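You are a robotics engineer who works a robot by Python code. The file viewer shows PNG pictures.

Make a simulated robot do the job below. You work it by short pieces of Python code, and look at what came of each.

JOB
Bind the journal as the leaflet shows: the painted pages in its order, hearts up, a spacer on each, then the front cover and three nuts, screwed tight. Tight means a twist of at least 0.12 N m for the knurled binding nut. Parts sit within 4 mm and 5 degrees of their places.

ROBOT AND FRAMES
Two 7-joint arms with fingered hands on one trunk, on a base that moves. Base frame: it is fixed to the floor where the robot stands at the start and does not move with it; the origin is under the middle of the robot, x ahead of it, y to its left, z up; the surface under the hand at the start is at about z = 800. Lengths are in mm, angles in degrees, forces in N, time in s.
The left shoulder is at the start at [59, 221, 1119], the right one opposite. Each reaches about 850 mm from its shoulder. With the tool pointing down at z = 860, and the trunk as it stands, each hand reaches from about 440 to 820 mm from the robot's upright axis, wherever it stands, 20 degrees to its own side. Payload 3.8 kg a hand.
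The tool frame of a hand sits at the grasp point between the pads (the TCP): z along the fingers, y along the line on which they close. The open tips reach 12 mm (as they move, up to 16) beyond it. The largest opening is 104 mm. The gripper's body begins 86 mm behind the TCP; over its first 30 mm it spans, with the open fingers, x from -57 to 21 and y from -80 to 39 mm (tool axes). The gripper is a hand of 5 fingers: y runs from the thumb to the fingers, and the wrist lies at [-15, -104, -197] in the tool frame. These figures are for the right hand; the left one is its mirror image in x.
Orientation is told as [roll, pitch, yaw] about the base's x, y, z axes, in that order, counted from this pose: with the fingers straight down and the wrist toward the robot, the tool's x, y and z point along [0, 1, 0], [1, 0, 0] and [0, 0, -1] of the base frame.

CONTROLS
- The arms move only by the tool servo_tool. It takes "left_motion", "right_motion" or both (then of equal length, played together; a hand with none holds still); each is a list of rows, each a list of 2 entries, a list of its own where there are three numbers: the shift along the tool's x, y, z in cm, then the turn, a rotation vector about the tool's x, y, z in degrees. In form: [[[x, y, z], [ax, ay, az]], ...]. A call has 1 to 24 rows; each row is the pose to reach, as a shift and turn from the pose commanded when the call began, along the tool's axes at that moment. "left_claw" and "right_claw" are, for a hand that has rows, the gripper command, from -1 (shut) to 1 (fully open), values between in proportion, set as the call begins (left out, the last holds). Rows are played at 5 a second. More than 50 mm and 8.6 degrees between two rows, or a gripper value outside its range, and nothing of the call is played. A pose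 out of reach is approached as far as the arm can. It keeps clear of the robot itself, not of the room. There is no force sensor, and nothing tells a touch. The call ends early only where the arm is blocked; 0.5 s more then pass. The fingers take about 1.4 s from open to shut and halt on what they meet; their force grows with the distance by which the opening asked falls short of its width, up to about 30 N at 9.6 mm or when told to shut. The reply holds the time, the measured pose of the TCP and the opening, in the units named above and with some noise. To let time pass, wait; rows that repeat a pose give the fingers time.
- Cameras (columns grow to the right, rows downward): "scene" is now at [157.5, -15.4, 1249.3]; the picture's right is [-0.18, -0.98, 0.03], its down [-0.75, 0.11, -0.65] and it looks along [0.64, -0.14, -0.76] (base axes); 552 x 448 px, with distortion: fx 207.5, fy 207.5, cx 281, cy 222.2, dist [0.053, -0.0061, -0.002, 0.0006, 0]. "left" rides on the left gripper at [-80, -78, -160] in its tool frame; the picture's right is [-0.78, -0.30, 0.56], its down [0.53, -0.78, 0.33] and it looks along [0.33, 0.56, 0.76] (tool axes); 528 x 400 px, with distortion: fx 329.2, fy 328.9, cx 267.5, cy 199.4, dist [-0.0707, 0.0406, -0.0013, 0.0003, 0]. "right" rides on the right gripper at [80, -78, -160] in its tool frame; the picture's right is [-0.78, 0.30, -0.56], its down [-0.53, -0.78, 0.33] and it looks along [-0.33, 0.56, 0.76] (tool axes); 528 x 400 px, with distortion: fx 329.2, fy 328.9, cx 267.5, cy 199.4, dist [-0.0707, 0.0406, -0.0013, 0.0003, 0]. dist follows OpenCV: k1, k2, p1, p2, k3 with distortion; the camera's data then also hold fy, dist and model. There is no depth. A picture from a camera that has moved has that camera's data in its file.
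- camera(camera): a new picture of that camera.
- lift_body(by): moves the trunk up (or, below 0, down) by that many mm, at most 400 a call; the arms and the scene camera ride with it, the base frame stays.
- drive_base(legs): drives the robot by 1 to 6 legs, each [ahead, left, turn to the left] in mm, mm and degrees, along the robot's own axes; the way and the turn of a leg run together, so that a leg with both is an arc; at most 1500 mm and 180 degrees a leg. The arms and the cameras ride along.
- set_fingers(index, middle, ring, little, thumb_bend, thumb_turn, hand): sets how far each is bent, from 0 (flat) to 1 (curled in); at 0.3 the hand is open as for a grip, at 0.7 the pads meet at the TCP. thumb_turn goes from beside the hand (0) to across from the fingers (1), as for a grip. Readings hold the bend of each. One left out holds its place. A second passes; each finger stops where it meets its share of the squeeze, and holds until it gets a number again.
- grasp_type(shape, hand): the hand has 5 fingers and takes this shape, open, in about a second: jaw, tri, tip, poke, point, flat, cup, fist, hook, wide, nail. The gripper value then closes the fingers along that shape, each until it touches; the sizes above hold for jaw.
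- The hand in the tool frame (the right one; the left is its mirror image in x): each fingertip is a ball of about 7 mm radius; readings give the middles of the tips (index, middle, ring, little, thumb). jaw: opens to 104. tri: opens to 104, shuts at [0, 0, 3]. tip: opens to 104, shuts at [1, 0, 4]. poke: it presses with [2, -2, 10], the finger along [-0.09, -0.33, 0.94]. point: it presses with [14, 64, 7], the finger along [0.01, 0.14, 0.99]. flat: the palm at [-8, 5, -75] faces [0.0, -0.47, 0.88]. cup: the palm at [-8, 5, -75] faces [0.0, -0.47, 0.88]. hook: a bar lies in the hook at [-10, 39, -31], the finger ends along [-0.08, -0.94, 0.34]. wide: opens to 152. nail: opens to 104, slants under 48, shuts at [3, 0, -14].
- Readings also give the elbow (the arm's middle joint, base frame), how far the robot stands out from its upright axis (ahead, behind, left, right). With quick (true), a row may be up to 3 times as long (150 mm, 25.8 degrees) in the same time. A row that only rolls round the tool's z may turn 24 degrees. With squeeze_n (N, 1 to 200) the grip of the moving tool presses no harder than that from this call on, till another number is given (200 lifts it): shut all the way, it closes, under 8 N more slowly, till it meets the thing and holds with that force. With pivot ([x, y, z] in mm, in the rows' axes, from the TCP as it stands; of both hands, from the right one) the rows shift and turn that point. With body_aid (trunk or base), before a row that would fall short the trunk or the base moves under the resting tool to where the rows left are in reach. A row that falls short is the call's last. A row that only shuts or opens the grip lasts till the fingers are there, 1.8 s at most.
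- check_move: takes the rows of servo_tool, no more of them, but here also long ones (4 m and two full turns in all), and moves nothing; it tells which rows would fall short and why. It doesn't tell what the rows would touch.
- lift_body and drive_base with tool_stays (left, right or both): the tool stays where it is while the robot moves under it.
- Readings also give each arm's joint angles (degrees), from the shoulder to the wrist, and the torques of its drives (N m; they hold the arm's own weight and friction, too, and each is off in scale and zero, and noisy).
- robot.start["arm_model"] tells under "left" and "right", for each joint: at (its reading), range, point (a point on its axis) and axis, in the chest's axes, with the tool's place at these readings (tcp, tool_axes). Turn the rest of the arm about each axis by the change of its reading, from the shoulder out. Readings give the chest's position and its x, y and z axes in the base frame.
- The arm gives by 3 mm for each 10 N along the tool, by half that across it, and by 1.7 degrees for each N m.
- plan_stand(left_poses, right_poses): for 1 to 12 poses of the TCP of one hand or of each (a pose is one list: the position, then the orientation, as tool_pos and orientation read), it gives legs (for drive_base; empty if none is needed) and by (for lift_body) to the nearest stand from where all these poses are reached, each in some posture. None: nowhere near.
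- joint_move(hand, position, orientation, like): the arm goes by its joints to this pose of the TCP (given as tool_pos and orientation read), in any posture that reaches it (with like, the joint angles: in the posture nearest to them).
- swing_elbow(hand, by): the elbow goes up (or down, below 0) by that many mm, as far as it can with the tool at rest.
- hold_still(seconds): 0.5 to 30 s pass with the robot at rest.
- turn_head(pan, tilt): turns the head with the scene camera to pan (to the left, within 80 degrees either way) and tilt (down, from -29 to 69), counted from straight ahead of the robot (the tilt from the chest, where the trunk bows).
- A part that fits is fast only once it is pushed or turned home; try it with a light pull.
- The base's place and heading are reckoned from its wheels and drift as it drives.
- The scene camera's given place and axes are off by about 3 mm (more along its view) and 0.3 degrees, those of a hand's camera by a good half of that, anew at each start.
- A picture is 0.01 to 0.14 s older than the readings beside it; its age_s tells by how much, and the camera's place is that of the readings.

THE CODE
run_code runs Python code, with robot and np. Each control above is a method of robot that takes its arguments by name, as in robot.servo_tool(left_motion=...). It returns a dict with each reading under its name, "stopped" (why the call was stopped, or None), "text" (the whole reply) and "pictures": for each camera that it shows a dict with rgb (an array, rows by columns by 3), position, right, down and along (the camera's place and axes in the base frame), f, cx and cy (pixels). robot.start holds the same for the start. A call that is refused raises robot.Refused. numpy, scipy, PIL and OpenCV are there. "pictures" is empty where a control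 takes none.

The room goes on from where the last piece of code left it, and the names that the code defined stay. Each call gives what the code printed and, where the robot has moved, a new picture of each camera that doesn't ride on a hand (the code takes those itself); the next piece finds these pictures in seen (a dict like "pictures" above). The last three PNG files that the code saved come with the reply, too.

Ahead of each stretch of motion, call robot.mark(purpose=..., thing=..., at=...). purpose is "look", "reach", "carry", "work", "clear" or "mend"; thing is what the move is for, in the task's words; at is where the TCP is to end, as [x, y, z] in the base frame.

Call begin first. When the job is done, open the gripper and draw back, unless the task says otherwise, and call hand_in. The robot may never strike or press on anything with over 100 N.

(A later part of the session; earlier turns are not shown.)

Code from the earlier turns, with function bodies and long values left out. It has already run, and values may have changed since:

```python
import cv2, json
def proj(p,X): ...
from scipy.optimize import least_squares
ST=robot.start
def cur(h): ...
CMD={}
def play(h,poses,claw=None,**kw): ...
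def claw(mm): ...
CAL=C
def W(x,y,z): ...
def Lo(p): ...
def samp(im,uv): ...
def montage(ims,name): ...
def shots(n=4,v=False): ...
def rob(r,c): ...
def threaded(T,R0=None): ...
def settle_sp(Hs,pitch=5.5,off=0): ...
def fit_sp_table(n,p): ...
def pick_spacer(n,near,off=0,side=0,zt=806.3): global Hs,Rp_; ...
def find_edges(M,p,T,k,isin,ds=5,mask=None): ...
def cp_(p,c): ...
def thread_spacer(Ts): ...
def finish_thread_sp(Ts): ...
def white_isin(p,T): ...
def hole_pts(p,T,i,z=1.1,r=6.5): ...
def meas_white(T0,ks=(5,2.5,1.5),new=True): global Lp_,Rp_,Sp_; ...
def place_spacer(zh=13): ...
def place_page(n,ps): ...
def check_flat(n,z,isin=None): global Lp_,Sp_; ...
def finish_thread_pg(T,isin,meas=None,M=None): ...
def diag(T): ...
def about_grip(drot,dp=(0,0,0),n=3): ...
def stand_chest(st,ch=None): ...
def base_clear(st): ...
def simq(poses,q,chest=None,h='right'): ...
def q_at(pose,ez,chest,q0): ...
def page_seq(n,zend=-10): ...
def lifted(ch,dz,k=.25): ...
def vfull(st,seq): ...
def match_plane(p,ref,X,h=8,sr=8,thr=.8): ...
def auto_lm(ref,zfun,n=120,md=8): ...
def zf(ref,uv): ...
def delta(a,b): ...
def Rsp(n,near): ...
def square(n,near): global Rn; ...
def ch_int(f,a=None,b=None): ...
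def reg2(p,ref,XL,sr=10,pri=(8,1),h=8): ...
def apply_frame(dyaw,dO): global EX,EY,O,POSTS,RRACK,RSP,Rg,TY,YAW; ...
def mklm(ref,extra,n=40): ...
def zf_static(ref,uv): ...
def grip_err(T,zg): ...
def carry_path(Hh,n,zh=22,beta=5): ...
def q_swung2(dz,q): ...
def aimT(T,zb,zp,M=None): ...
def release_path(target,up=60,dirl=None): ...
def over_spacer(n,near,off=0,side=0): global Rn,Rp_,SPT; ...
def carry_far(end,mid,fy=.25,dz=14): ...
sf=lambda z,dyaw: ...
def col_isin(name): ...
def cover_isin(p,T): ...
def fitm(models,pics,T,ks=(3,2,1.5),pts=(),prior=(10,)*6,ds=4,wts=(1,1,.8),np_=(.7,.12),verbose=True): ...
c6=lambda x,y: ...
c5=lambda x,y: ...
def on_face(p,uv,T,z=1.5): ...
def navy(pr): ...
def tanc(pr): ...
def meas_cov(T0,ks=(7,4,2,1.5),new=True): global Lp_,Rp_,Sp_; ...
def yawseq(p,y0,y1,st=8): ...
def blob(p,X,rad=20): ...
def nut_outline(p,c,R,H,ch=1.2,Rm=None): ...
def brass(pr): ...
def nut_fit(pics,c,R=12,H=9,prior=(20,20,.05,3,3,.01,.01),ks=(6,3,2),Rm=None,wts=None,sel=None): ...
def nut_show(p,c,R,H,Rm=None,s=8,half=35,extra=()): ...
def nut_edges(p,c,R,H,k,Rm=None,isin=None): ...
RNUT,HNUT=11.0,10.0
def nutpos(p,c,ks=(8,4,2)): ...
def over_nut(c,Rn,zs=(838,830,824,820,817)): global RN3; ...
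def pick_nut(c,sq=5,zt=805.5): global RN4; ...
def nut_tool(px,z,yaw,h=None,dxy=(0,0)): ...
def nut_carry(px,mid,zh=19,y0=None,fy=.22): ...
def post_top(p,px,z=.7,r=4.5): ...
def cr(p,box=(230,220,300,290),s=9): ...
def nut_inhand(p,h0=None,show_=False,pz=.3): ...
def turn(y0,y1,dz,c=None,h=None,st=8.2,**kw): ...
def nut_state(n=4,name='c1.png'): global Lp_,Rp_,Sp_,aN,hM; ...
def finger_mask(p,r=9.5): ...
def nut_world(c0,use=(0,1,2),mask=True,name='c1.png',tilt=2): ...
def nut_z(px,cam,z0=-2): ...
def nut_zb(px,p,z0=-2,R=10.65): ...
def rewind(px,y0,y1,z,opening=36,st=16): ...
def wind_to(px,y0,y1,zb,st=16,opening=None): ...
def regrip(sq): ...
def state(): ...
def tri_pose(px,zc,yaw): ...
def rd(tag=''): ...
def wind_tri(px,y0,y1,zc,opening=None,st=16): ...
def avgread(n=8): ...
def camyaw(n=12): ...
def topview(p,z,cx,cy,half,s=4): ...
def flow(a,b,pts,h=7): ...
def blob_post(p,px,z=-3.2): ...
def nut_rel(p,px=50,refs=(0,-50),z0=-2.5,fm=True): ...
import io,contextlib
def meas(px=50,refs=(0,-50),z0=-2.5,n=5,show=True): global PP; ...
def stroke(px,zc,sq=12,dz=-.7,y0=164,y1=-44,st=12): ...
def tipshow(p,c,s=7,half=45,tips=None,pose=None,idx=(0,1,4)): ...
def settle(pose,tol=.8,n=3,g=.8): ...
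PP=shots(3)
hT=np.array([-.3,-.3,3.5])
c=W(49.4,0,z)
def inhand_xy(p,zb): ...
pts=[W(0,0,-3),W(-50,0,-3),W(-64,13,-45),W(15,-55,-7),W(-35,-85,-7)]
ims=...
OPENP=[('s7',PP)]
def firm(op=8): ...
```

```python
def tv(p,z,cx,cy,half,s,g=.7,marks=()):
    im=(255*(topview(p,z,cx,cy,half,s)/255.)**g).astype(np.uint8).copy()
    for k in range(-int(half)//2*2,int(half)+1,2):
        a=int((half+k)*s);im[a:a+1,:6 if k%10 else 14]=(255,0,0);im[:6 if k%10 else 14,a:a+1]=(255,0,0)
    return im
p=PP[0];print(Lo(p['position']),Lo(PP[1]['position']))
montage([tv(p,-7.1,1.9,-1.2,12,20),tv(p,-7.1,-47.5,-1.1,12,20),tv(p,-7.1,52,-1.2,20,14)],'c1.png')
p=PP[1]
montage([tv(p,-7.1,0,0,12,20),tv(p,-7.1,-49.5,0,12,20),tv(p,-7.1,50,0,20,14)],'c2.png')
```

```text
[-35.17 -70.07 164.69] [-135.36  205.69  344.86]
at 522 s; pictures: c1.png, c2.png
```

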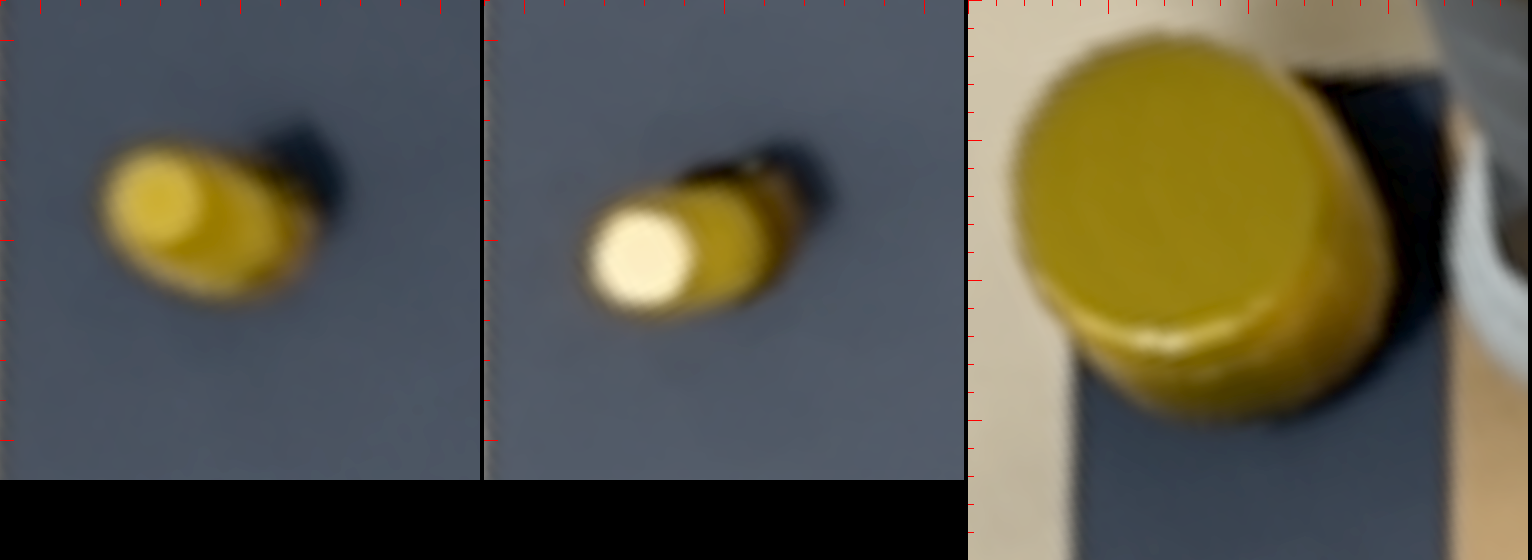

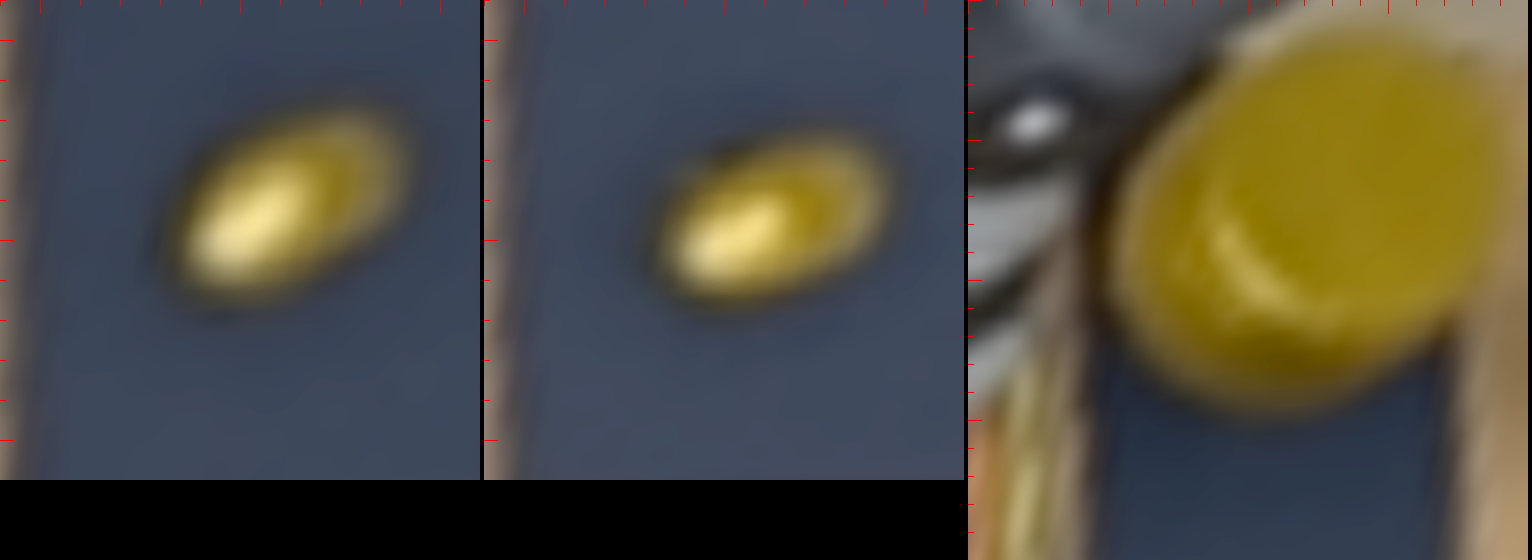

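```python
firm();print(ST['right_joint torques']);camyaw(1);Q1=shots(4);c=W(50.2,0,-4.2)
ims=[tipshow(Q1[0],c,s=4,half=50)];imsL=[tipshow(Q1[1],c,s=7,half=29)]
for y0,y1 in ((80,64),(64,40),(40,10)):
    turn(y0,y1,0,c=W(49.9,.1,.8),h=hT,st=6);rd();print(ST['right_joint torques']);camyaw(1);Q2=shots(4)
    ims+=[tipshow(Q2[0],c,s=4,half=50)];imsL+=[tipshow(Q2[1],c,s=7,half=29)]
    print([o[1] for o in flow(PP[1],Q2[1],pts)],blob_post(Q2[1],0).round(2),blob_post(Q2[1],-50).round(2))
    if abs(ST['right_fingertips'][4][0])>4: break
montage(ims,'c1.png');montage(imsL,'c2.png')
```

```text
grip t 523.0 [47.5 -0.3  4.5] d [ 2.   0.7 -0.4] [0.4, -0.2, 79.9] 11.0 [9.5, 8.4, 3.3] [-9.0, 9.9, 3.1] [0.3, -10.9, 1.9] [0.83, 0.72, 0.14]
[6.89, 5.31, 6.0, 4.63, 0.83, 0.72, 0.14]
  rot in tool axes [-0.24  0.24  0.22] sd [0. 0. 0.] pos sd [0. 0. 0.]
 t 525.0 [49.6  1.2  5.7] d [ 0.1 -0.7 -1.4] [0.5, 0.0, 63.5] 7.8 [9.2, 10.4, 4.7] [-8.9, 11.3, 4.6] [-0.5, -14.3, 2.8] [0.03, 0.48, 0.06]
[5.96, 6.46, 6.14, 3.81, 0.03, 0.48, 0.06]
  rot in tool axes [-0.01  0.28  0.39] sd [0. 0. 0.] pos sd [0. 0. 0.]
[[0.86, 0.6], [0.89, 0.52], [0.64, 0.21], [2.21, -0.05], [2.52, -0.21]] [-1.1   1.11 -3.2 ] [-50.73   0.87  -3.2 ]
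 t 527.2 [49.5  1.7  6.1] d [ 0.4 -1.1 -1.8] [0.1, -0.1, 39.6] 7.2 [8.5, 9.8, 3.9] [-8.5, 12.4, 4.6] [-0.4, -14.6, 4.3] [-0.11, 0.43, 0.09]
[5.6, 5.46, 5.14, 4.14, -0.11, 0.43, 0.09]
  rot in tool axes [-0.16  0.03  0.31] sd [0. 0. 0.] pos sd [0. 0. 0.]
[[0.45, 0.83], [0.35, 0.84], [0.28, 0.39], [2.08, 0.03], [2.08, 0.19]] [-0.5   1.09 -3.2 ] [-50.15   1.04  -3.2 ]
 t 528.9 [49.9  1.1  6. ] d [ 0.2 -0.6 -1.7] [0.1, 0.4, 10.0] 5.7 [9.2, 8.9, 4.6] [-9.1, 10.4, 4.1] [-0.4, -14.6, 4.3] [-0.29, 0.25, 0.07]
[5.33, 3.58, 4.24, 4.63, -0.29, 0.25, 0.07]
  rot in tool axes [ 0.4   0.03 -0.  ] sd [0. 0. 0.] pos sd [0. 0. 0.]
[[0.32, 0.72], [0.33, 0.78], [0.09, 0.54], [3.63, -1.07], [1.92, 0.44]] [-0.43  1.1  -3.2 ] [-50.17   1.01  -3.2 ]
at 529 s; pictures: scene, c1.png, c2.png
```

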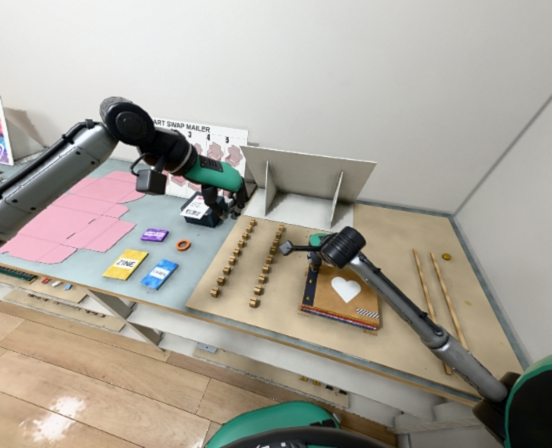

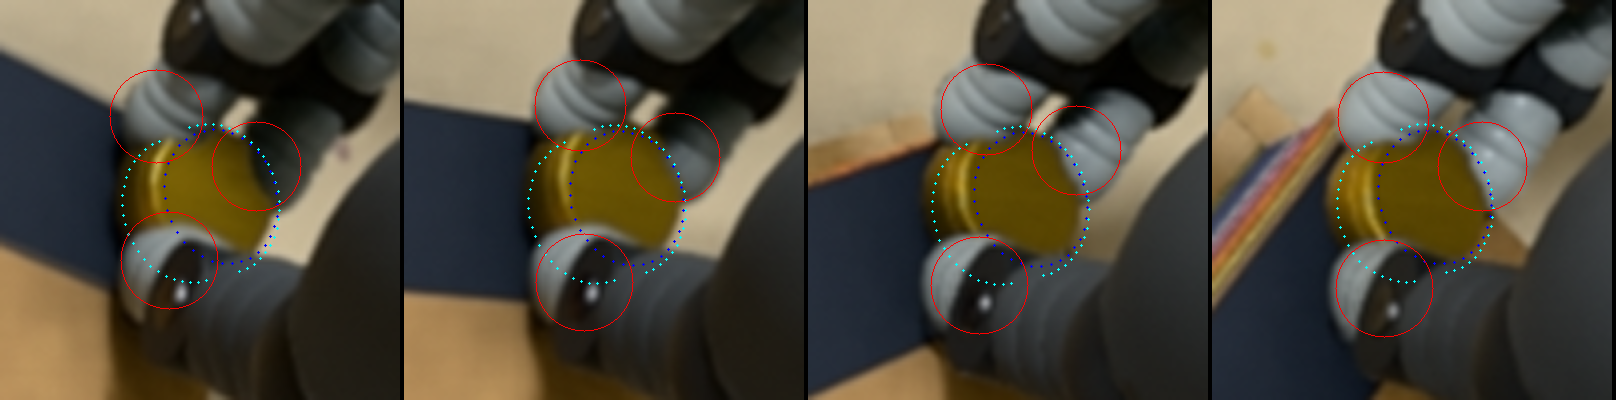

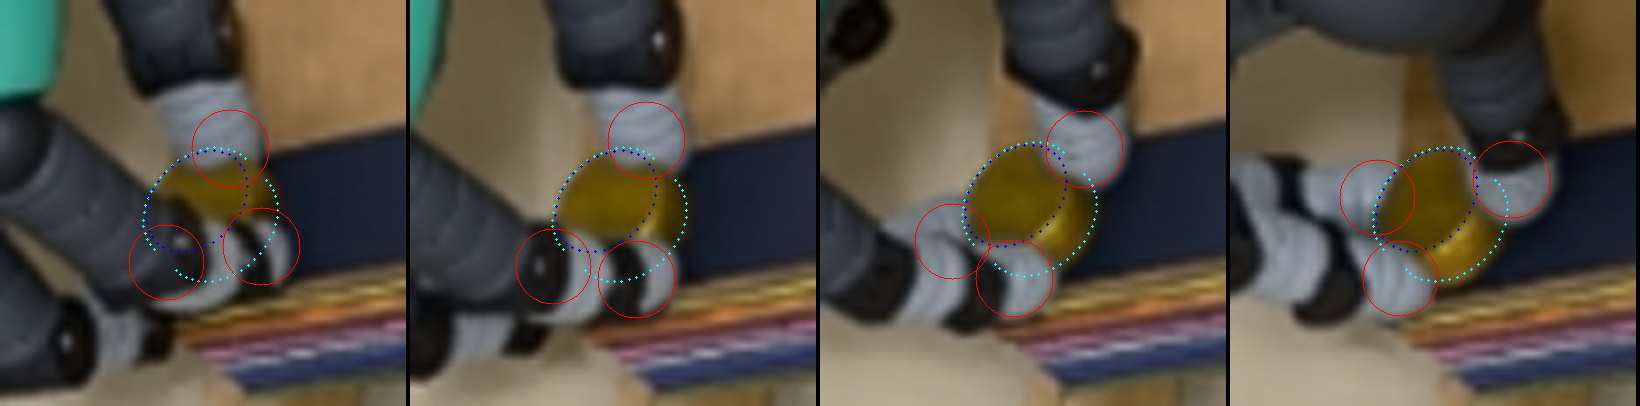

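```python
print(ST['right_bend'],ST['right_fingertips'],RNUT,HNUT,CAL['right'])
P,R_=cur('right');p=Q2[0]
def circ(T):
    T=np.array(T)[[0,1,4]];A=2*(T[1:,:2]-T[0,:2]);b=(T[1:,:2]**2).sum(1)-(T[0,:2]**2).sum();c=np.linalg.solve(A,b);return c,np.linalg.norm(T[0,:2]-c)
print(circ(ST['right_fingertips']))
big=lambda q,c,s,h:(255*(tipshow(q,c,s=s,half=h)/255.)**.65).astype(np.uint8)
for q in Q2: q['_n']=None
c=W(49.5,1.1,-4.2)
montage([big(Q2[0],c,9,45),big(Q2[1],c,15,27)],'c1.png')
print((c-P)@R_)
```

```text
[0.66, 0.67, 0.96, 0.97, 0.67, 1.0] [[9.2, 8.9, 4.6], [-9.1, 10.4, 4.1], [-25.2, -6.1, -56.3], [-36.4, -7.8, -62.7], [-0.4, -14.6, 4.3]] 11.0 10.0 [ 0.37  0.05 -0.28  0.1  -0.    0.17]
(array([-0.8 , -0.73]), np.float64(13.880219382250086))
[ 0.09 -0.31 10.19]
at 529 s; pictures: c1.png
```

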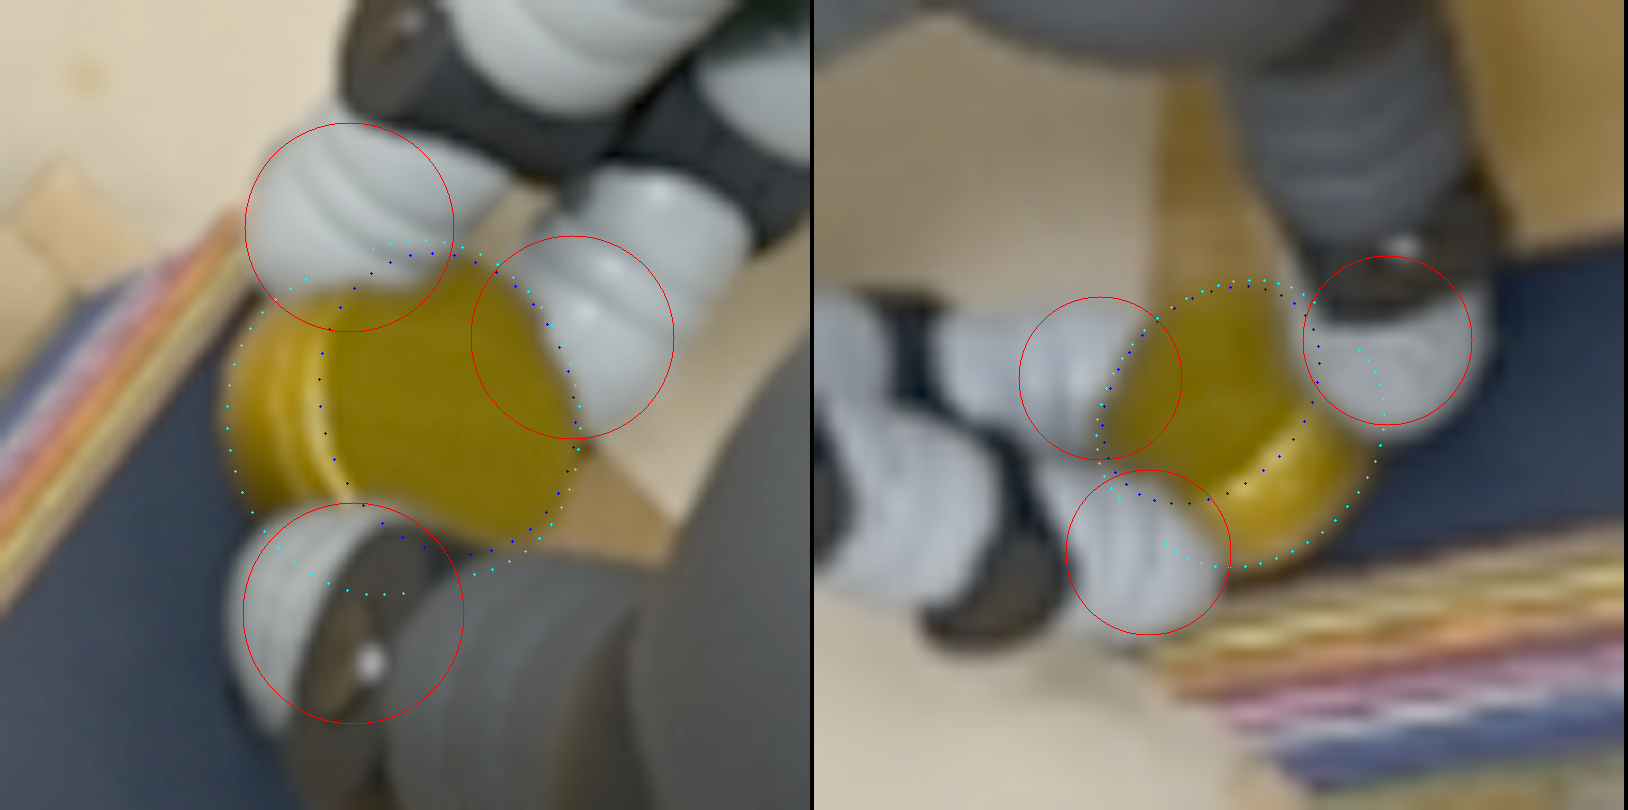

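```python
regrip(30);rd();print(ST['right_bend'])
turn(10,-17,0,c=W(49.9,.1,.8),h=hT,st=7);rd();print(ST['right_joint torques']);camyaw(1);Q3=shots(3)
turn(-17,-44,0,c=W(49.9,.1,.8),h=hT,st=7);rd();print(ST['right_joint torques']);camyaw(1);Q4=shots(3)
ims=[big(Q4[0],c,6,45)]
print(blob_post(Q3[1],0).round(2),blob_post(Q3[1],-50).round(2),blob_post(Q4[1],0).round(2),blob_post(Q4[1],-50).round(2))
wind_tri(49.5,-44,80,.8,opening=38);rd()
z=meas(z0=-4.4,n=8);OPENP.append(('s9',PP));montage(ims,'c2.png')
```

```text
grip 529.9 3.6 [12.1, 8.5, 4.4] [-3.1, -10.3, 1.7] [48.9 -1.1  4.2] [6.23, 2.44, 4.01, 5.73, -0.06, 1.15, 0.35]
 t 529.9 [48.9 -1.1  4.2] d [1.2 1.6 0.1] [0.0, 0.3, 10.0] 3.6 [12.1, 8.5, 4.4] [-9.4, 5.8, 3.2] [-3.1, -10.3, 1.7] [-0.06, 1.15, 0.35]
[0.67, 0.71, 0.99, 1.0, 0.67, 1.0]
 t 531.4 [45.7 -3.   8.8] d [ 4.5  3.3 -4.5] [-0.7, 0.0, -17.2] 0.1 [12.7, 11.5, 5.5] [-10.2, -1.6, -1.5] [-4.9, -2.0, -0.4] [-0.06, 2.07, 1.05]
[6.88, -0.02, 2.55, 2.71, -0.06, 2.07, 1.05]
  rot in tool axes [ 0.13 -0.79  0.23] sd [0. 0. 0.] pos sd [0. 0. 0.]
 t 532.6 [45.6 -0.5  8.4] d [ 4.7  0.6 -4.1] [-0.9, 0.3, -43.8] 0.1 [12.7, 11.5, 5.5] [-10.2, -1.6, -1.5] [-4.9, -2.0, -0.4] [-0.74, 1.97, 1.0]
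[7.43, 0.62, 3.4, 2.99, -0.74, 1.97, 1.0]
  rot in tool axes [ 0.28 -1.03 -0.37] sd [0. 0. 0.] pos sd [0. 0. 0.]
[ 0.55  1.14 -3.2 ] [-49.31   0.89  -3.2 ] [ 0.38  1.26 -3.2 ] [-49.5    0.97  -3.2 ]
 t 535.7 [50.   1.8  3.2] d [-0.5 -1.4  1.1] [0.0, -0.1, 79.9] 38.8 [8.8, 25.9, 3.7] [-7.5, 26.1, 4.3] [0.5, -27.0, 2.7] [0.31, 0.43, 0.1]
  cam 0 {'a': array([-0.02,  1.25]), 'b': array([-49.46,   1.51]), 'z': np.float64(-4.38), 'res': array([-0.3 ,  0.38])} nut n [50] res 0.31 R,
  cam 1 {'a': array([-0.18,  0.19]), 'b': array([-49.94,   0.07]), 'z': np.float64(-3.24), 'res': array([-0.18, -0.16])} nut n [46] res 0.255 R
nut z -3.81
at 538 s; pictures: scene, c1.png, c2.png
```

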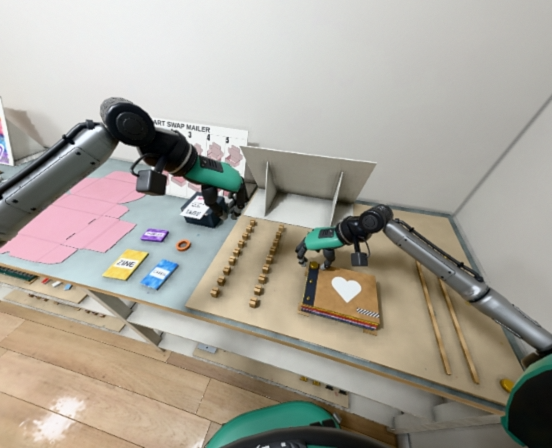

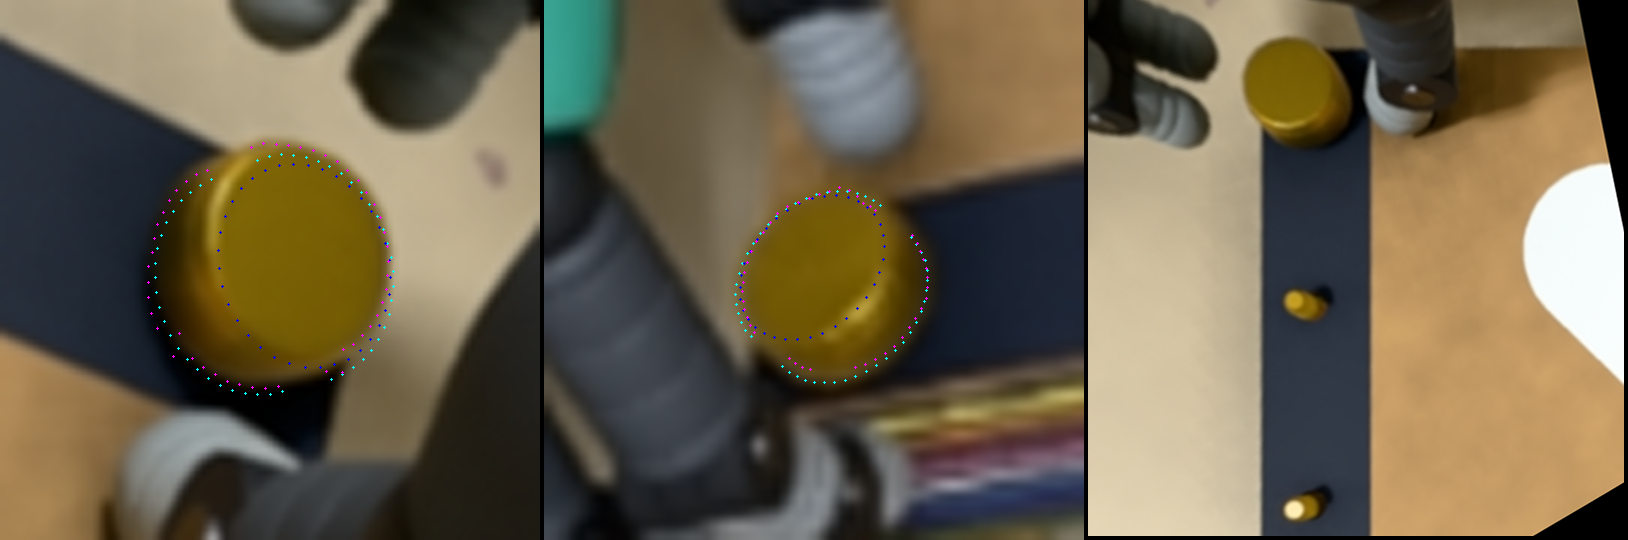

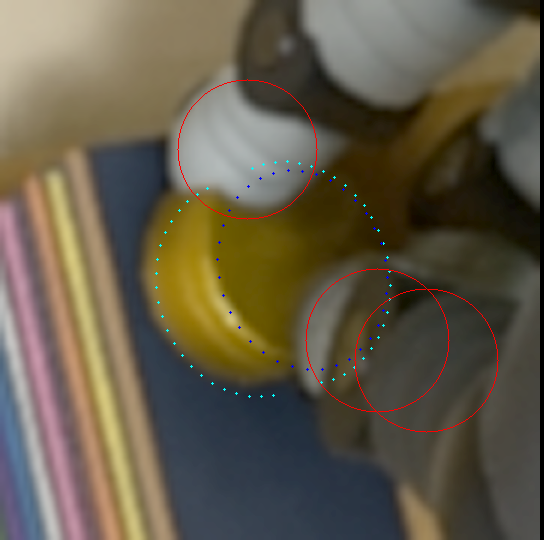

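```python
def gr(tag=''):
    c_,R=circ(ST['right_fingertips']);T=np.array(ST['right_fingertips'])[[0,1,4]]
    print(tag,'t',ST['time'],'tool',Lo(cur('right')[0]).round(1),'open',ST['right_opening'],'R %.1f'%R,c_.round(1),T.tolist(),ST['right_bend'],ST['right_joint torques'][4:])
pe,Re=tri_pose(49.7,2.2,80);play('right',[(pe,Re)]);gr('open')
for sq in (3,7,14,22):
    p0,R_=CMD['right'];play('right',[(p0,R_)],claw=-1,squeeze_n=sq);gr(str(sq))
    if circ(ST['right_fingertips'])[1]<14: break
Q1=shots(3);c=W(49.8,.2,-4)
montage([big(Q1[0],c,6,45),big(Q1[1],c,10,27)],'c1.png')
```

```text
open t 538.1 tool [49.8  2.3  5.3] open 38.9 R 27.1 [0.3 0.1] [[8.8, 25.9, 3.7], [-7.5, 26.1, 4.3], [0.5, -27.0, 2.7]] [0.55, 0.55, 0.95, 0.96, 0.55, 1.0] [0.48, 0.33, 0.19]
3 t 539.9 tool [49.8  2.5  5.7] open 13.7 R 15.8 [-3.1 -1.3] [[8.6, 9.3, 4.5], [-7.3, 13.9, 4.3], [-0.2, -16.9, 2.6]] [0.67, 0.65, 0.95, 0.96, 0.62, 1.0] [0.26, 0.41, 0.08]
7 t 540.6 tool [49.9  2.   5.5] open 13.0 R 14.2 [-1.3 -1. ] [[8.6, 9.3, 4.5], [-9.1, 10.9, 3.5], [-0.4, -15.2, 2.3]] [0.68, 0.68, 0.98, 0.99, 0.63, 1.0] [0.46, 0.55, 0.07]
14 t 541.3 tool [49.9  1.9  5.7] open 10.0 R 12.8 [ 0.3 -0.5] [[8.6, 9.3, 4.5], [-7.7, 9.6, 3.5], [-0.3, -13.3, 3.3]] [0.68, 0.68, 1.0, 1.0, 0.65, 1.0] [0.51, 0.54, 0.12]
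at 542 s; pictures: scene, c1.png
```

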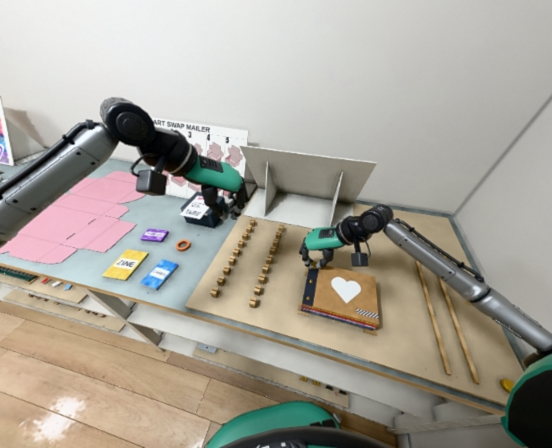

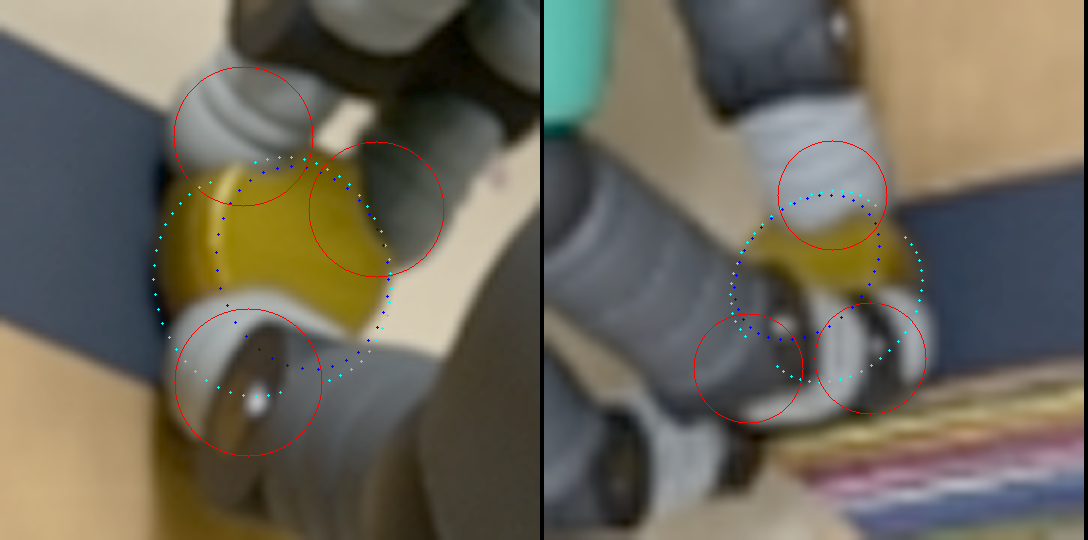

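```python
p0,R_=CMD['right'];play('right',[(p0,R_)],claw=claw(24),squeeze_n=200);gr('open')
play('right',[(p0,R_)],claw=-1,squeeze_n=4.5);gr('4.5')
turn(80,20,0,c=W(49.9,.0,1.8),h=hT,st=12);gr()
turn(20,-44,-.3,c=W(49.9,.0,1.8),h=hT,st=12);gr()
wind_tri(49.5,-44,80,1.4,opening=38);rd()
z=meas(z0=-4.4,n=8);OPENP.append(('s10',PP))
```

```text
open t 543.1 tool [50.1  2.1  5.5] open 24.9 R 20.3 [-0.9  0.6] [[9.1, 18.2, 3.8], [-8.4, 19.4, 4.0], [0.0, -19.7, 2.8]] [0.61, 0.61, 0.95, 0.96, 0.6, 1.0] [0.59, 0.54, 0.1]
4.5 t 544.6 tool [49.6  1.   5.6] open 13.2 R 15.1 [-1.1 -1.3] [[8.5, 10.3, 3.4], [-9.4, 11.3, 3.5], [-0.2, -16.3, 2.8]] [0.67, 0.67, 0.98, 0.99, 0.64, 1.0] [0.58, 0.58, 0.18]
 t 546.1 tool [49.7  1.2  5.8] open 10.5 R 13.4 [-0.4 -0.5] [[8.6, 9.5, 2.8], [-9.0, 9.8, 3.4], [-1.7, -13.9, 3.2]] [0.69, 0.68, 1.0, 1.0, 0.65, 1.0] [-0.16, 0.6, 0.22]
 t 547.8 tool [49.6  0.8  5.8] open 9.1 R 13.7 [-0.  -0.4] [[8.4, 10.4, 3.8], [-8.8, 10.1, 3.8], [-1.9, -14.0, 3.0]] [0.68, 0.68, 1.0, 1.0, 0.65, 1.0] [-0.8, 0.12, 0.25]
 t 551.1 [49.7  1.2  5.4] d [-0.2 -0.8 -0.5] [0.1, 0.1, 79.8] 39.1 [7.6, 25.4, 4.0] [-9.2, 25.7, 4.4] [-0.3, -27.1, 3.2] [0.65, 0.52, 0.14]
  cam 0 {'a': array([0.07, 0.15]), 'b': array([-49.56,   0.21]), 'z': np.float64(-5.26), 'res': array([-0.21,  0.27])} nut n [50] res 0.22 R,
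  cam 1 {'a': array([0.32, 1.  ]), 'b': array([-49.52,   0.85]), 'z': np.float64(-3.22), 'res': array([-0.39, -0.36])} nut n [50] res 0.32 R,
nut z -4.24
at 551 s; pictures: scene, c1.png
```

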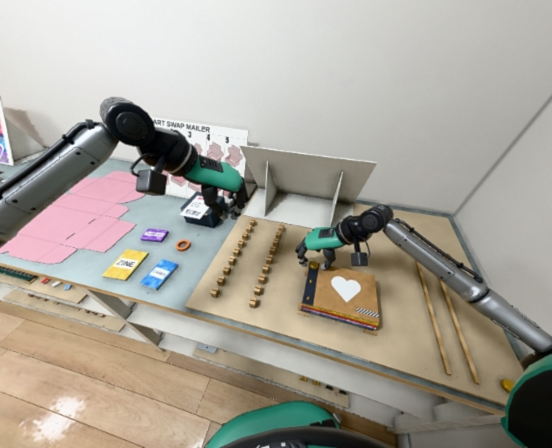

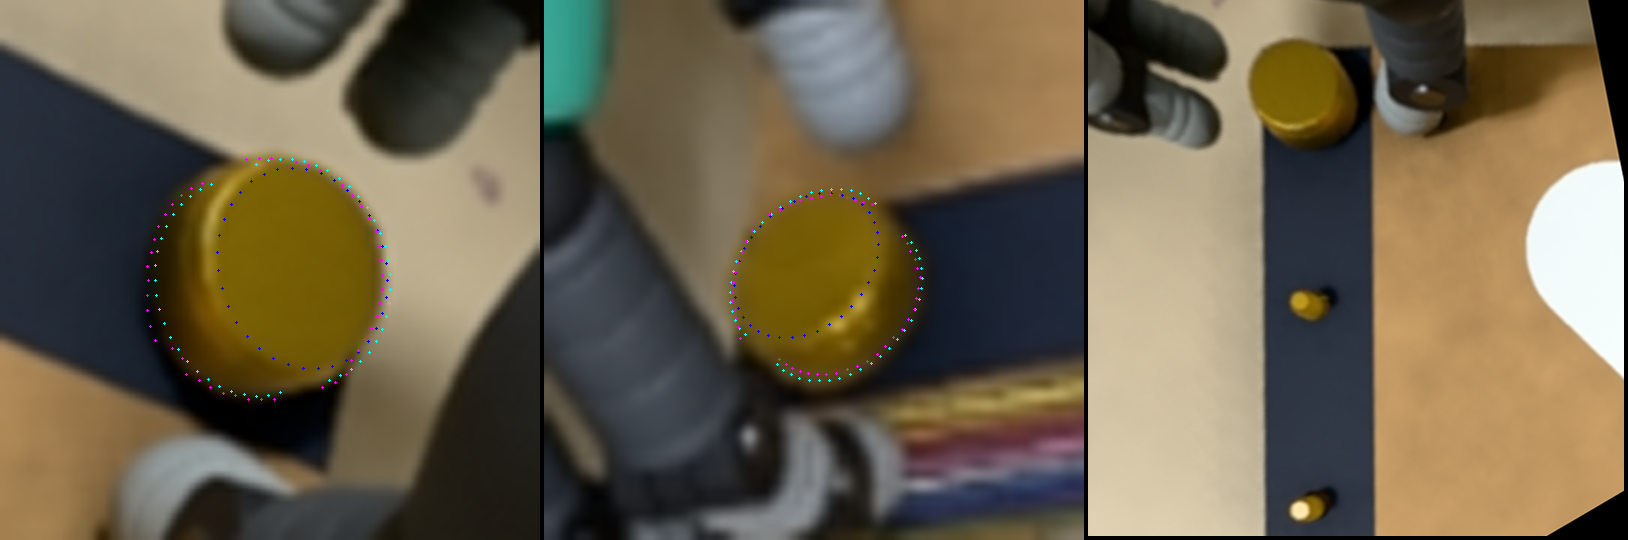

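```python
def spine_y(p,x0=-55,x1=32,at=50,zc=-7.1,skip=()):
    xs=np.arange(x0,x1,1.5);ys=np.arange(-19,-7,.1);out=[]
    im=p['rgb'].astype(float)
    for x in xs:
        if any(abs(x-s)<22 for s in skip): continue
        uv=proj(p,np.array([W(x,y,zc) for y in ys]));v=samp(im,uv)[:,0];hi=np.median(v[:20]);lo=np.median(v[-20:])
        if hi-lo<50 or v[:20].std()>10: continue
        out.append((x,ys[0]+.1*np.clip((v-lo)/(hi-lo),0,1).sum()))
    out=np.array(out);s=least_squares(lambda a:a[0]+a[1]*(out[:,0]-at)-out[:,1],[-13,0],loss='cauchy',f_scale=.1)
    return s.x[0],s.x[1],len(out),np.median(np.abs(s.fun))
def nut_top(p,c,k=2.5):
    """centre of the nut from the far side of its top rim and its flanks only"""
    p['_mask']=None;c=np.array(c,float)
    for kk in (4,2.5,1.5):
        e=nut_edges(p,c,RNUT,HNUT,kk);m=e[0][:,2]>1;e=[a[m] for a in e]
        f=lambda x:rob(((proj(p,c+[x[0],x[1],0]+e[0]).reshape(-1,2)-e[1])*e[2]).sum(1),.4)
        s=least_squares(f,[0,0]);c=c+[s.x[0],s.x[1],0]
    return Lo(c),len(e[0]),np.median(np.abs(s.fun))
def zrel(PP,px=50,z0=-4,full=False,**kw):
    d=[];v=[]
    for k in (0,1):
        p=PP[k];y,sl,n,r=spine_y(p,at=px,**kw)
        if full:
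            p['_mask']=None
            with contextlib.redirect_stdout(io.StringIO()): c=Lo(nut_fit([p],W(px,0,z0),RNUT,HNUT,prior=(5,5,.01,.02,.02,.01,.01),ks=(4,2.5,1.5))[0]);n2=r2=0
        else: c,n2,r2=nut_top(p,W(px,0,z0))
        w=c+[0,0,10]-Lo(p['position']);v.append(-w[1]/w[2]);d.append(c[1]-y)
        info=(round(y,2),round(np.degrees(sl),2),n,round(r,2),c[:2].round(2).tolist(),n2,round(r2,2));print('   ',k,info)
    dz=(d[0]-d[1])/(v[0]-v[1]);print('  z %.2f  nut-to-spine edge %.2f'%(z0+dz,d[0]-v[0]*dz));return z0+dz
for nm,q in OPENP: print(nm);zrel(q);zrel(q,full=True)
```

```text
s7
    0 (np.float64(-14.9), np.float64(-0.01), 58, np.float64(0.03), [49.38, -0.35], 26, np.float64(0.21))
    1 (np.float64(-14.7), np.float64(0.34), 58, np.float64(0.07), [49.96, -0.01], 25, np.float64(0.16))
  z -4.14  nut-to-spine edge 14.61
    0 (np.float64(-14.9), np.float64(-0.01), 58, np.float64(0.03), [49.42, -0.51], 0, 0)
    1 (np.float64(-14.7), np.float64(0.34), 58, np.float64(0.07), [50.35, -0.43], 0, 0)
  z -3.88  nut-to-spine edge 14.34
s8
    0 (np.float64(-15.65), np.float64(0.18), 58, np.float64(0.03), [51.31, -1.14], 26, np.float64(0.2))
    1 (np.float64(-15.02), np.float64(0.42), 58, np.float64(0.07), [50.09, 0.05], 25, np.float64(0.23))
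  z -4.54  nut-to-spine edge 14.75
    0 (np.float64(-15.65), np.float64(0.18), 58, np.float64(0.03), [51.35, -1.32], 0, 0)
    1 (np.float64(-15.02), np.float64(0.42), 58, np.float64(0.07), [50.53, -0.4], 0, 0)
  z -4.28  nut-to-spine edge 14.45
s9
    0 (np.float64(-13.53), np.float64(-0.04), 58, np.float64(0.03), [49.42, 1.38], 26, np.float64(0.24))
    1 (np.float64(-14.87), np.float64(0.39), 58, np.float64(0.06), [49.56, -0.02], 25, np.float64(0.1))
  z -3.94  nut-to-spine edge 14.89
    0 (np.float64(-13.53), np.float64(-0.04), 58, np.float64(0.03), [49.5, 1.19], 0, 0)
    1 (np.float64(-14.87), np.float64(0.39), 58, np.float64(0.06), [50.06, -0.27], 0, 0)
  z -3.89  nut-to-spine edge 14.67
s10
    0 (np.float64(-13.86), np.float64(0.37), 58, np.float64(0.03), [49.11, -0.05], 26, np.float64(0.26))
    1 (np.float64(-13.92), np.float64(0.34), 58, np.float64(0.05), [50.0, 1.14], 25, np.float64(0.22))
  z -5.21  nut-to-spine edge 14.33
    0 (np.float64(-13.86), np.float64(0.37), 58, np.float64(0.03), [49.22, -0.18], 0, 0)
    1 (np.float64(-13.92), np.float64(0.34), 58, np.float64(0.05), [50.34, 0.36], 0, 0)
  z -4.58  nut-to-spine edge 13.93
at 551 s; pictures: none, as the robot has not moved
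```

```python
def enh(im,g=1.):
    f=im.astype(float).mean(2);hp=f-cv2.GaussianBlur(f,(0,0),14);return np.clip(128+hp*5*g,0,255).astype(np.uint8)[...,None].repeat(3,2)
A=[];B=[];C=[]
for nm,q in OPENP:
    c=nut_top(q[1],W(50,0,-4))[0];A.append(topview(q[1],6,c[0],c[1],18,s=11))
    c=nut_top(q[0],W(50,0,-4))[0];im=topview(q[0],6,c[0],c[1],18,s=11);B.append(im);C.append(enh(im))
montage(A,'c1.png');montage(B,'c2.png');montage(C,'c3.png')
```

```text
at 551 s; pictures: c1.png, c2.png, c3.png
```

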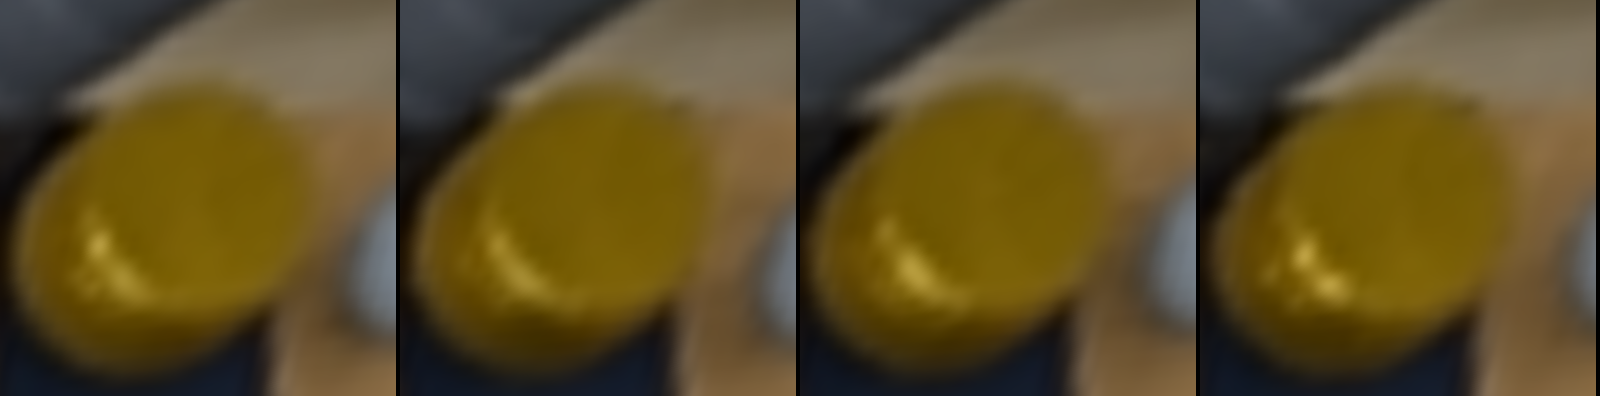

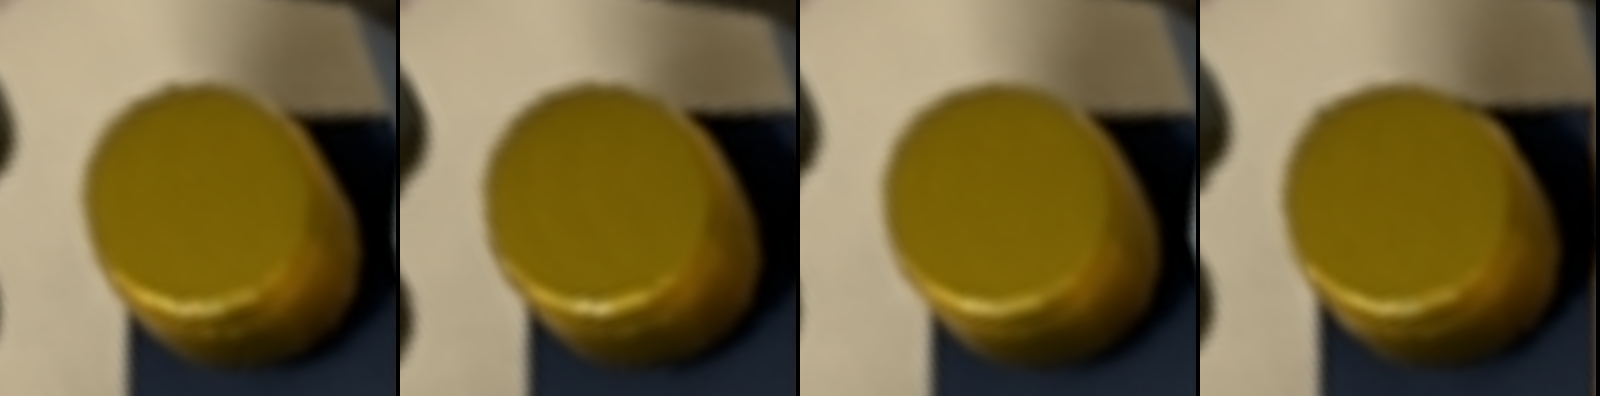

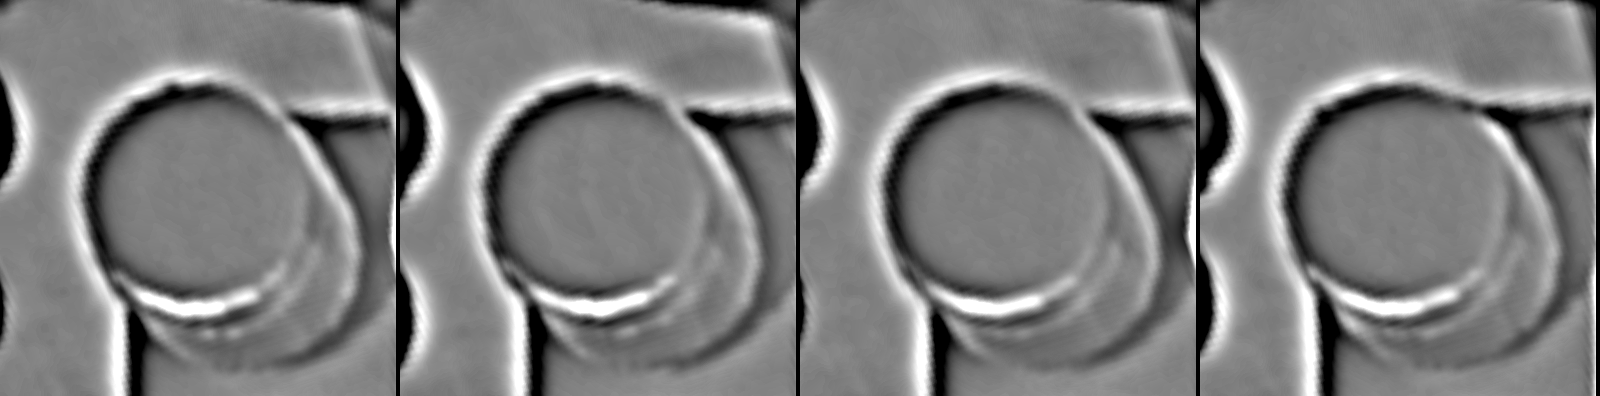

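```python
def light(sq=4.5):
    p0,R_=CMD['right'];play('right',[(p0,R_)],claw=-1,squeeze_n=sq);gr(' grip')
def look(name,px=50,z0=-5,refs=(0,-50),**kw):
    z=meas(px,refs,z0,n=8,show=False);OPENP.append((name,PP))
    with contextlib.redirect_stdout(io.StringIO()): a=zrel(PP,px,z0,**kw);b=zrel(PP,px,z0,full=True,**kw)
    print('z by posts %.2f, by spine %.2f %.2f'%(z,a,b))
    ims=[]
    for nm,q in OPENP[-4:]:
        c=nut_top(q[0],W(px,0,z0))[0];ims.append(topview(q[0],z0+10,c[0],c[1],18,s=11))
    montage(ims,'c1.png')
wind_tri(49.5,80,164,1.0);rd()
light()
turn(164,60,-.3,c=W(49.9,.0,1.0),h=hT,st=13);gr()
turn(60,-44,-.3,c=W(49.9,.0,.7),h=hT,st=13);gr()
wind_tri(49.5,-44,80,.8,opening=38);rd()
look('s11',z0=-5.5)
```

```text
t 552.8 [49.6  0.4  5.1] d [-0.2 -0.5 -0.6] [0.4, -0.3, 164.0] 39.2 [7.6, 25.4, 4.0] [-9.2, 25.7, 4.4] [-0.3, -27.1, 3.2] [0.74, -0.12, 0.19]
 grip t 554.6 tool [49.4  2.   5.6] open 4.7 R 14.4 [ 1.2 -1.6] [[9.8, 10.0, 5.0], [-8.6, 9.0, 4.6], [0.2, -16.0, 4.0]] [0.66, 0.68, 0.95, 0.96, 0.66, 1.0] [0.05, -0.23, 0.19]
 t 557.0 tool [53.7  0.2  5. ] open 1.6 R 13.4 [ 3.9 -0.6] [[10.9, 10.8, 5.5], [-8.7, 3.9, 3.2], [-1.9, -12.7, 3.0]] [0.63, 0.71, 1.0, 1.0, 0.67, 1.0] [2.51, 0.76, 0.67]
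 t 559.5 tool [48.7 -1.3  6.3] open 0.0 R 12.4 [ 1.3 -1.2] [[10.0, 7.7, 4.7], [-9.3, 5.3, 3.5], [-6.7, -10.7, 3.1]] [0.66, 0.7, 1.0, 1.0, 0.68, 1.0] [0.98, 0.87, 0.51]
 t 563.2 [49.4  2.3  4.9] d [ 0.1 -1.8 -0.6] [0.4, 0.0, 79.7] 37.9 [8.8, 25.6, 3.5] [-9.0, 26.1, 4.2] [0.8, -27.2, 3.5] [0.55, 0.32, 0.14]
  cam 0 {'a': array([ 0.75, -0.16]), 'b': array([-49.09,   0.18]), 'z': np.float64(-5.03), 'res': array([-0.29,  0.36])} nut n [50] res 0.33 R,
  cam 1 {'a': array([0.25, 0.37]), 'b': array([-49.51,   0.32]), 'z': np.float64(-4.48), 'res': array([0.09, 0.08])} nut n [50] res 0.315 R
nut z -4.76
z by posts -4.76, by spine -5.31 -5.39
at 564 s; pictures: scene, c1.png
```

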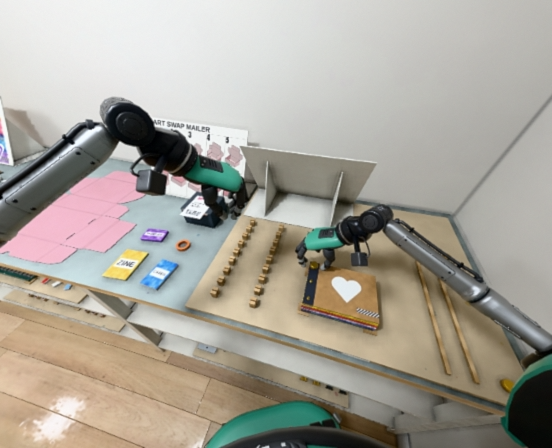

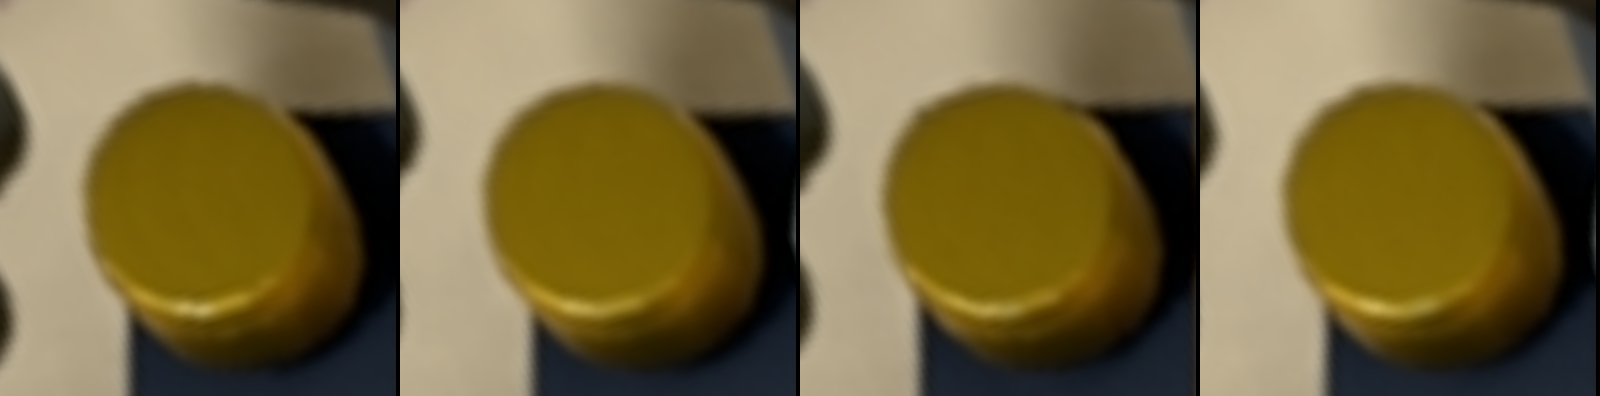

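```python
def cage(op=13,sq=200):
    p0,R_=CMD['right'];play('right',[(p0,R_)],claw=claw(op),squeeze_n=sq);gr(' cage')
wind_tri(49.6,80,150,.5);rd()
cage(13)
turn(150,80,-.2,c=W(50,.0,.5),h=hT,st=9);gr()
turn(80,20,-.1,c=W(50,.0,.3),h=hT,st=10);gr()
turn(20,-44,-.1,c=W(50,.0,.2),h=hT,st=10);gr()
wind_tri(49.6,-44,80,.6,opening=38);rd()
look('s12',z0=-6)
```

```text
t 565.1 [48.2 -0.2  4.5] d [ 1.3  0.2 -0.5] [0.2, -0.5, 150.2] 37.9 [8.8, 25.6, 3.5] [-9.0, 26.1, 4.2] [0.8, -27.2, 3.5] [0.34, -0.15, 0.1]
 cage t 566.3 tool [52.8 -0.4  4. ] open 15.4 R 12.5 [0.7 3.2] [[9.1, 12.4, 2.5], [-7.9, 12.3, 2.7], [0.2, -9.3, 0.2]] [0.67, 0.67, 0.98, 0.99, 0.65, 1.0] [2.1, -0.32, 0.33]
 t 568.4 tool [49.1  1.6  5. ] open 12.6 R 14.3 [0.  0.3] [[8.3, 11.9, 4.2], [-8.4, 11.8, 2.8], [0.1, -14.0, 2.3]] [0.66, 0.67, 1.0, 1.0, 0.65, 1.0] [0.81, 0.47, 0.13]
 t 570.4 tool [48.7  2.   4. ] open 13.8 R 16.2 [-0.5  1.2] [[8.6, 14.6, 3.6], [-8.8, 15.1, 3.2], [0.3, -14.9, 2.7]] [0.64, 0.64, 0.96, 0.97, 0.64, 1.0] [-0.39, 0.17, 0.07]
 t 572.6 tool [49.  -0.1  4.5] open 10.5 R 15.2 [0.7 0. ] [[8.9, 12.9, 4.4], [-8.8, 11.9, 4.2], [-2.7, -14.8, 3.0]] [0.65, 0.66, 0.96, 0.97, 0.66, 1.0] [0.08, 1.11, 0.44]
 t 576.0 [49.4  1.8  4.5] d [ 0.2 -1.3 -0.4] [0.3, 0.1, 79.7] 38.7 [7.8, 25.7, 4.5] [-9.1, 27.0, 3.6] [-0.2, -27.2, 2.9] [0.45, 0.36, 0.1]
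  cam 0 {'a': array([0.03, 0.43]), 'b': array([-49.36,   0.63]), 'z': np.float64(-6.04), 'res': array([-0.32,  0.4 ])} nut n [49] res 0.225 R
  cam 1 {'a': array([0.19, 0.8 ]), 'b': array([-49.57,   0.66]), 'z': np.float64(-4.32), 'res': array([-0.16, -0.14])} nut n [48] res 0.285 R
nut z -5.18
z by posts -5.18, by spine -5.71 -5.56
at 576 s; pictures: scene, c1.png
```

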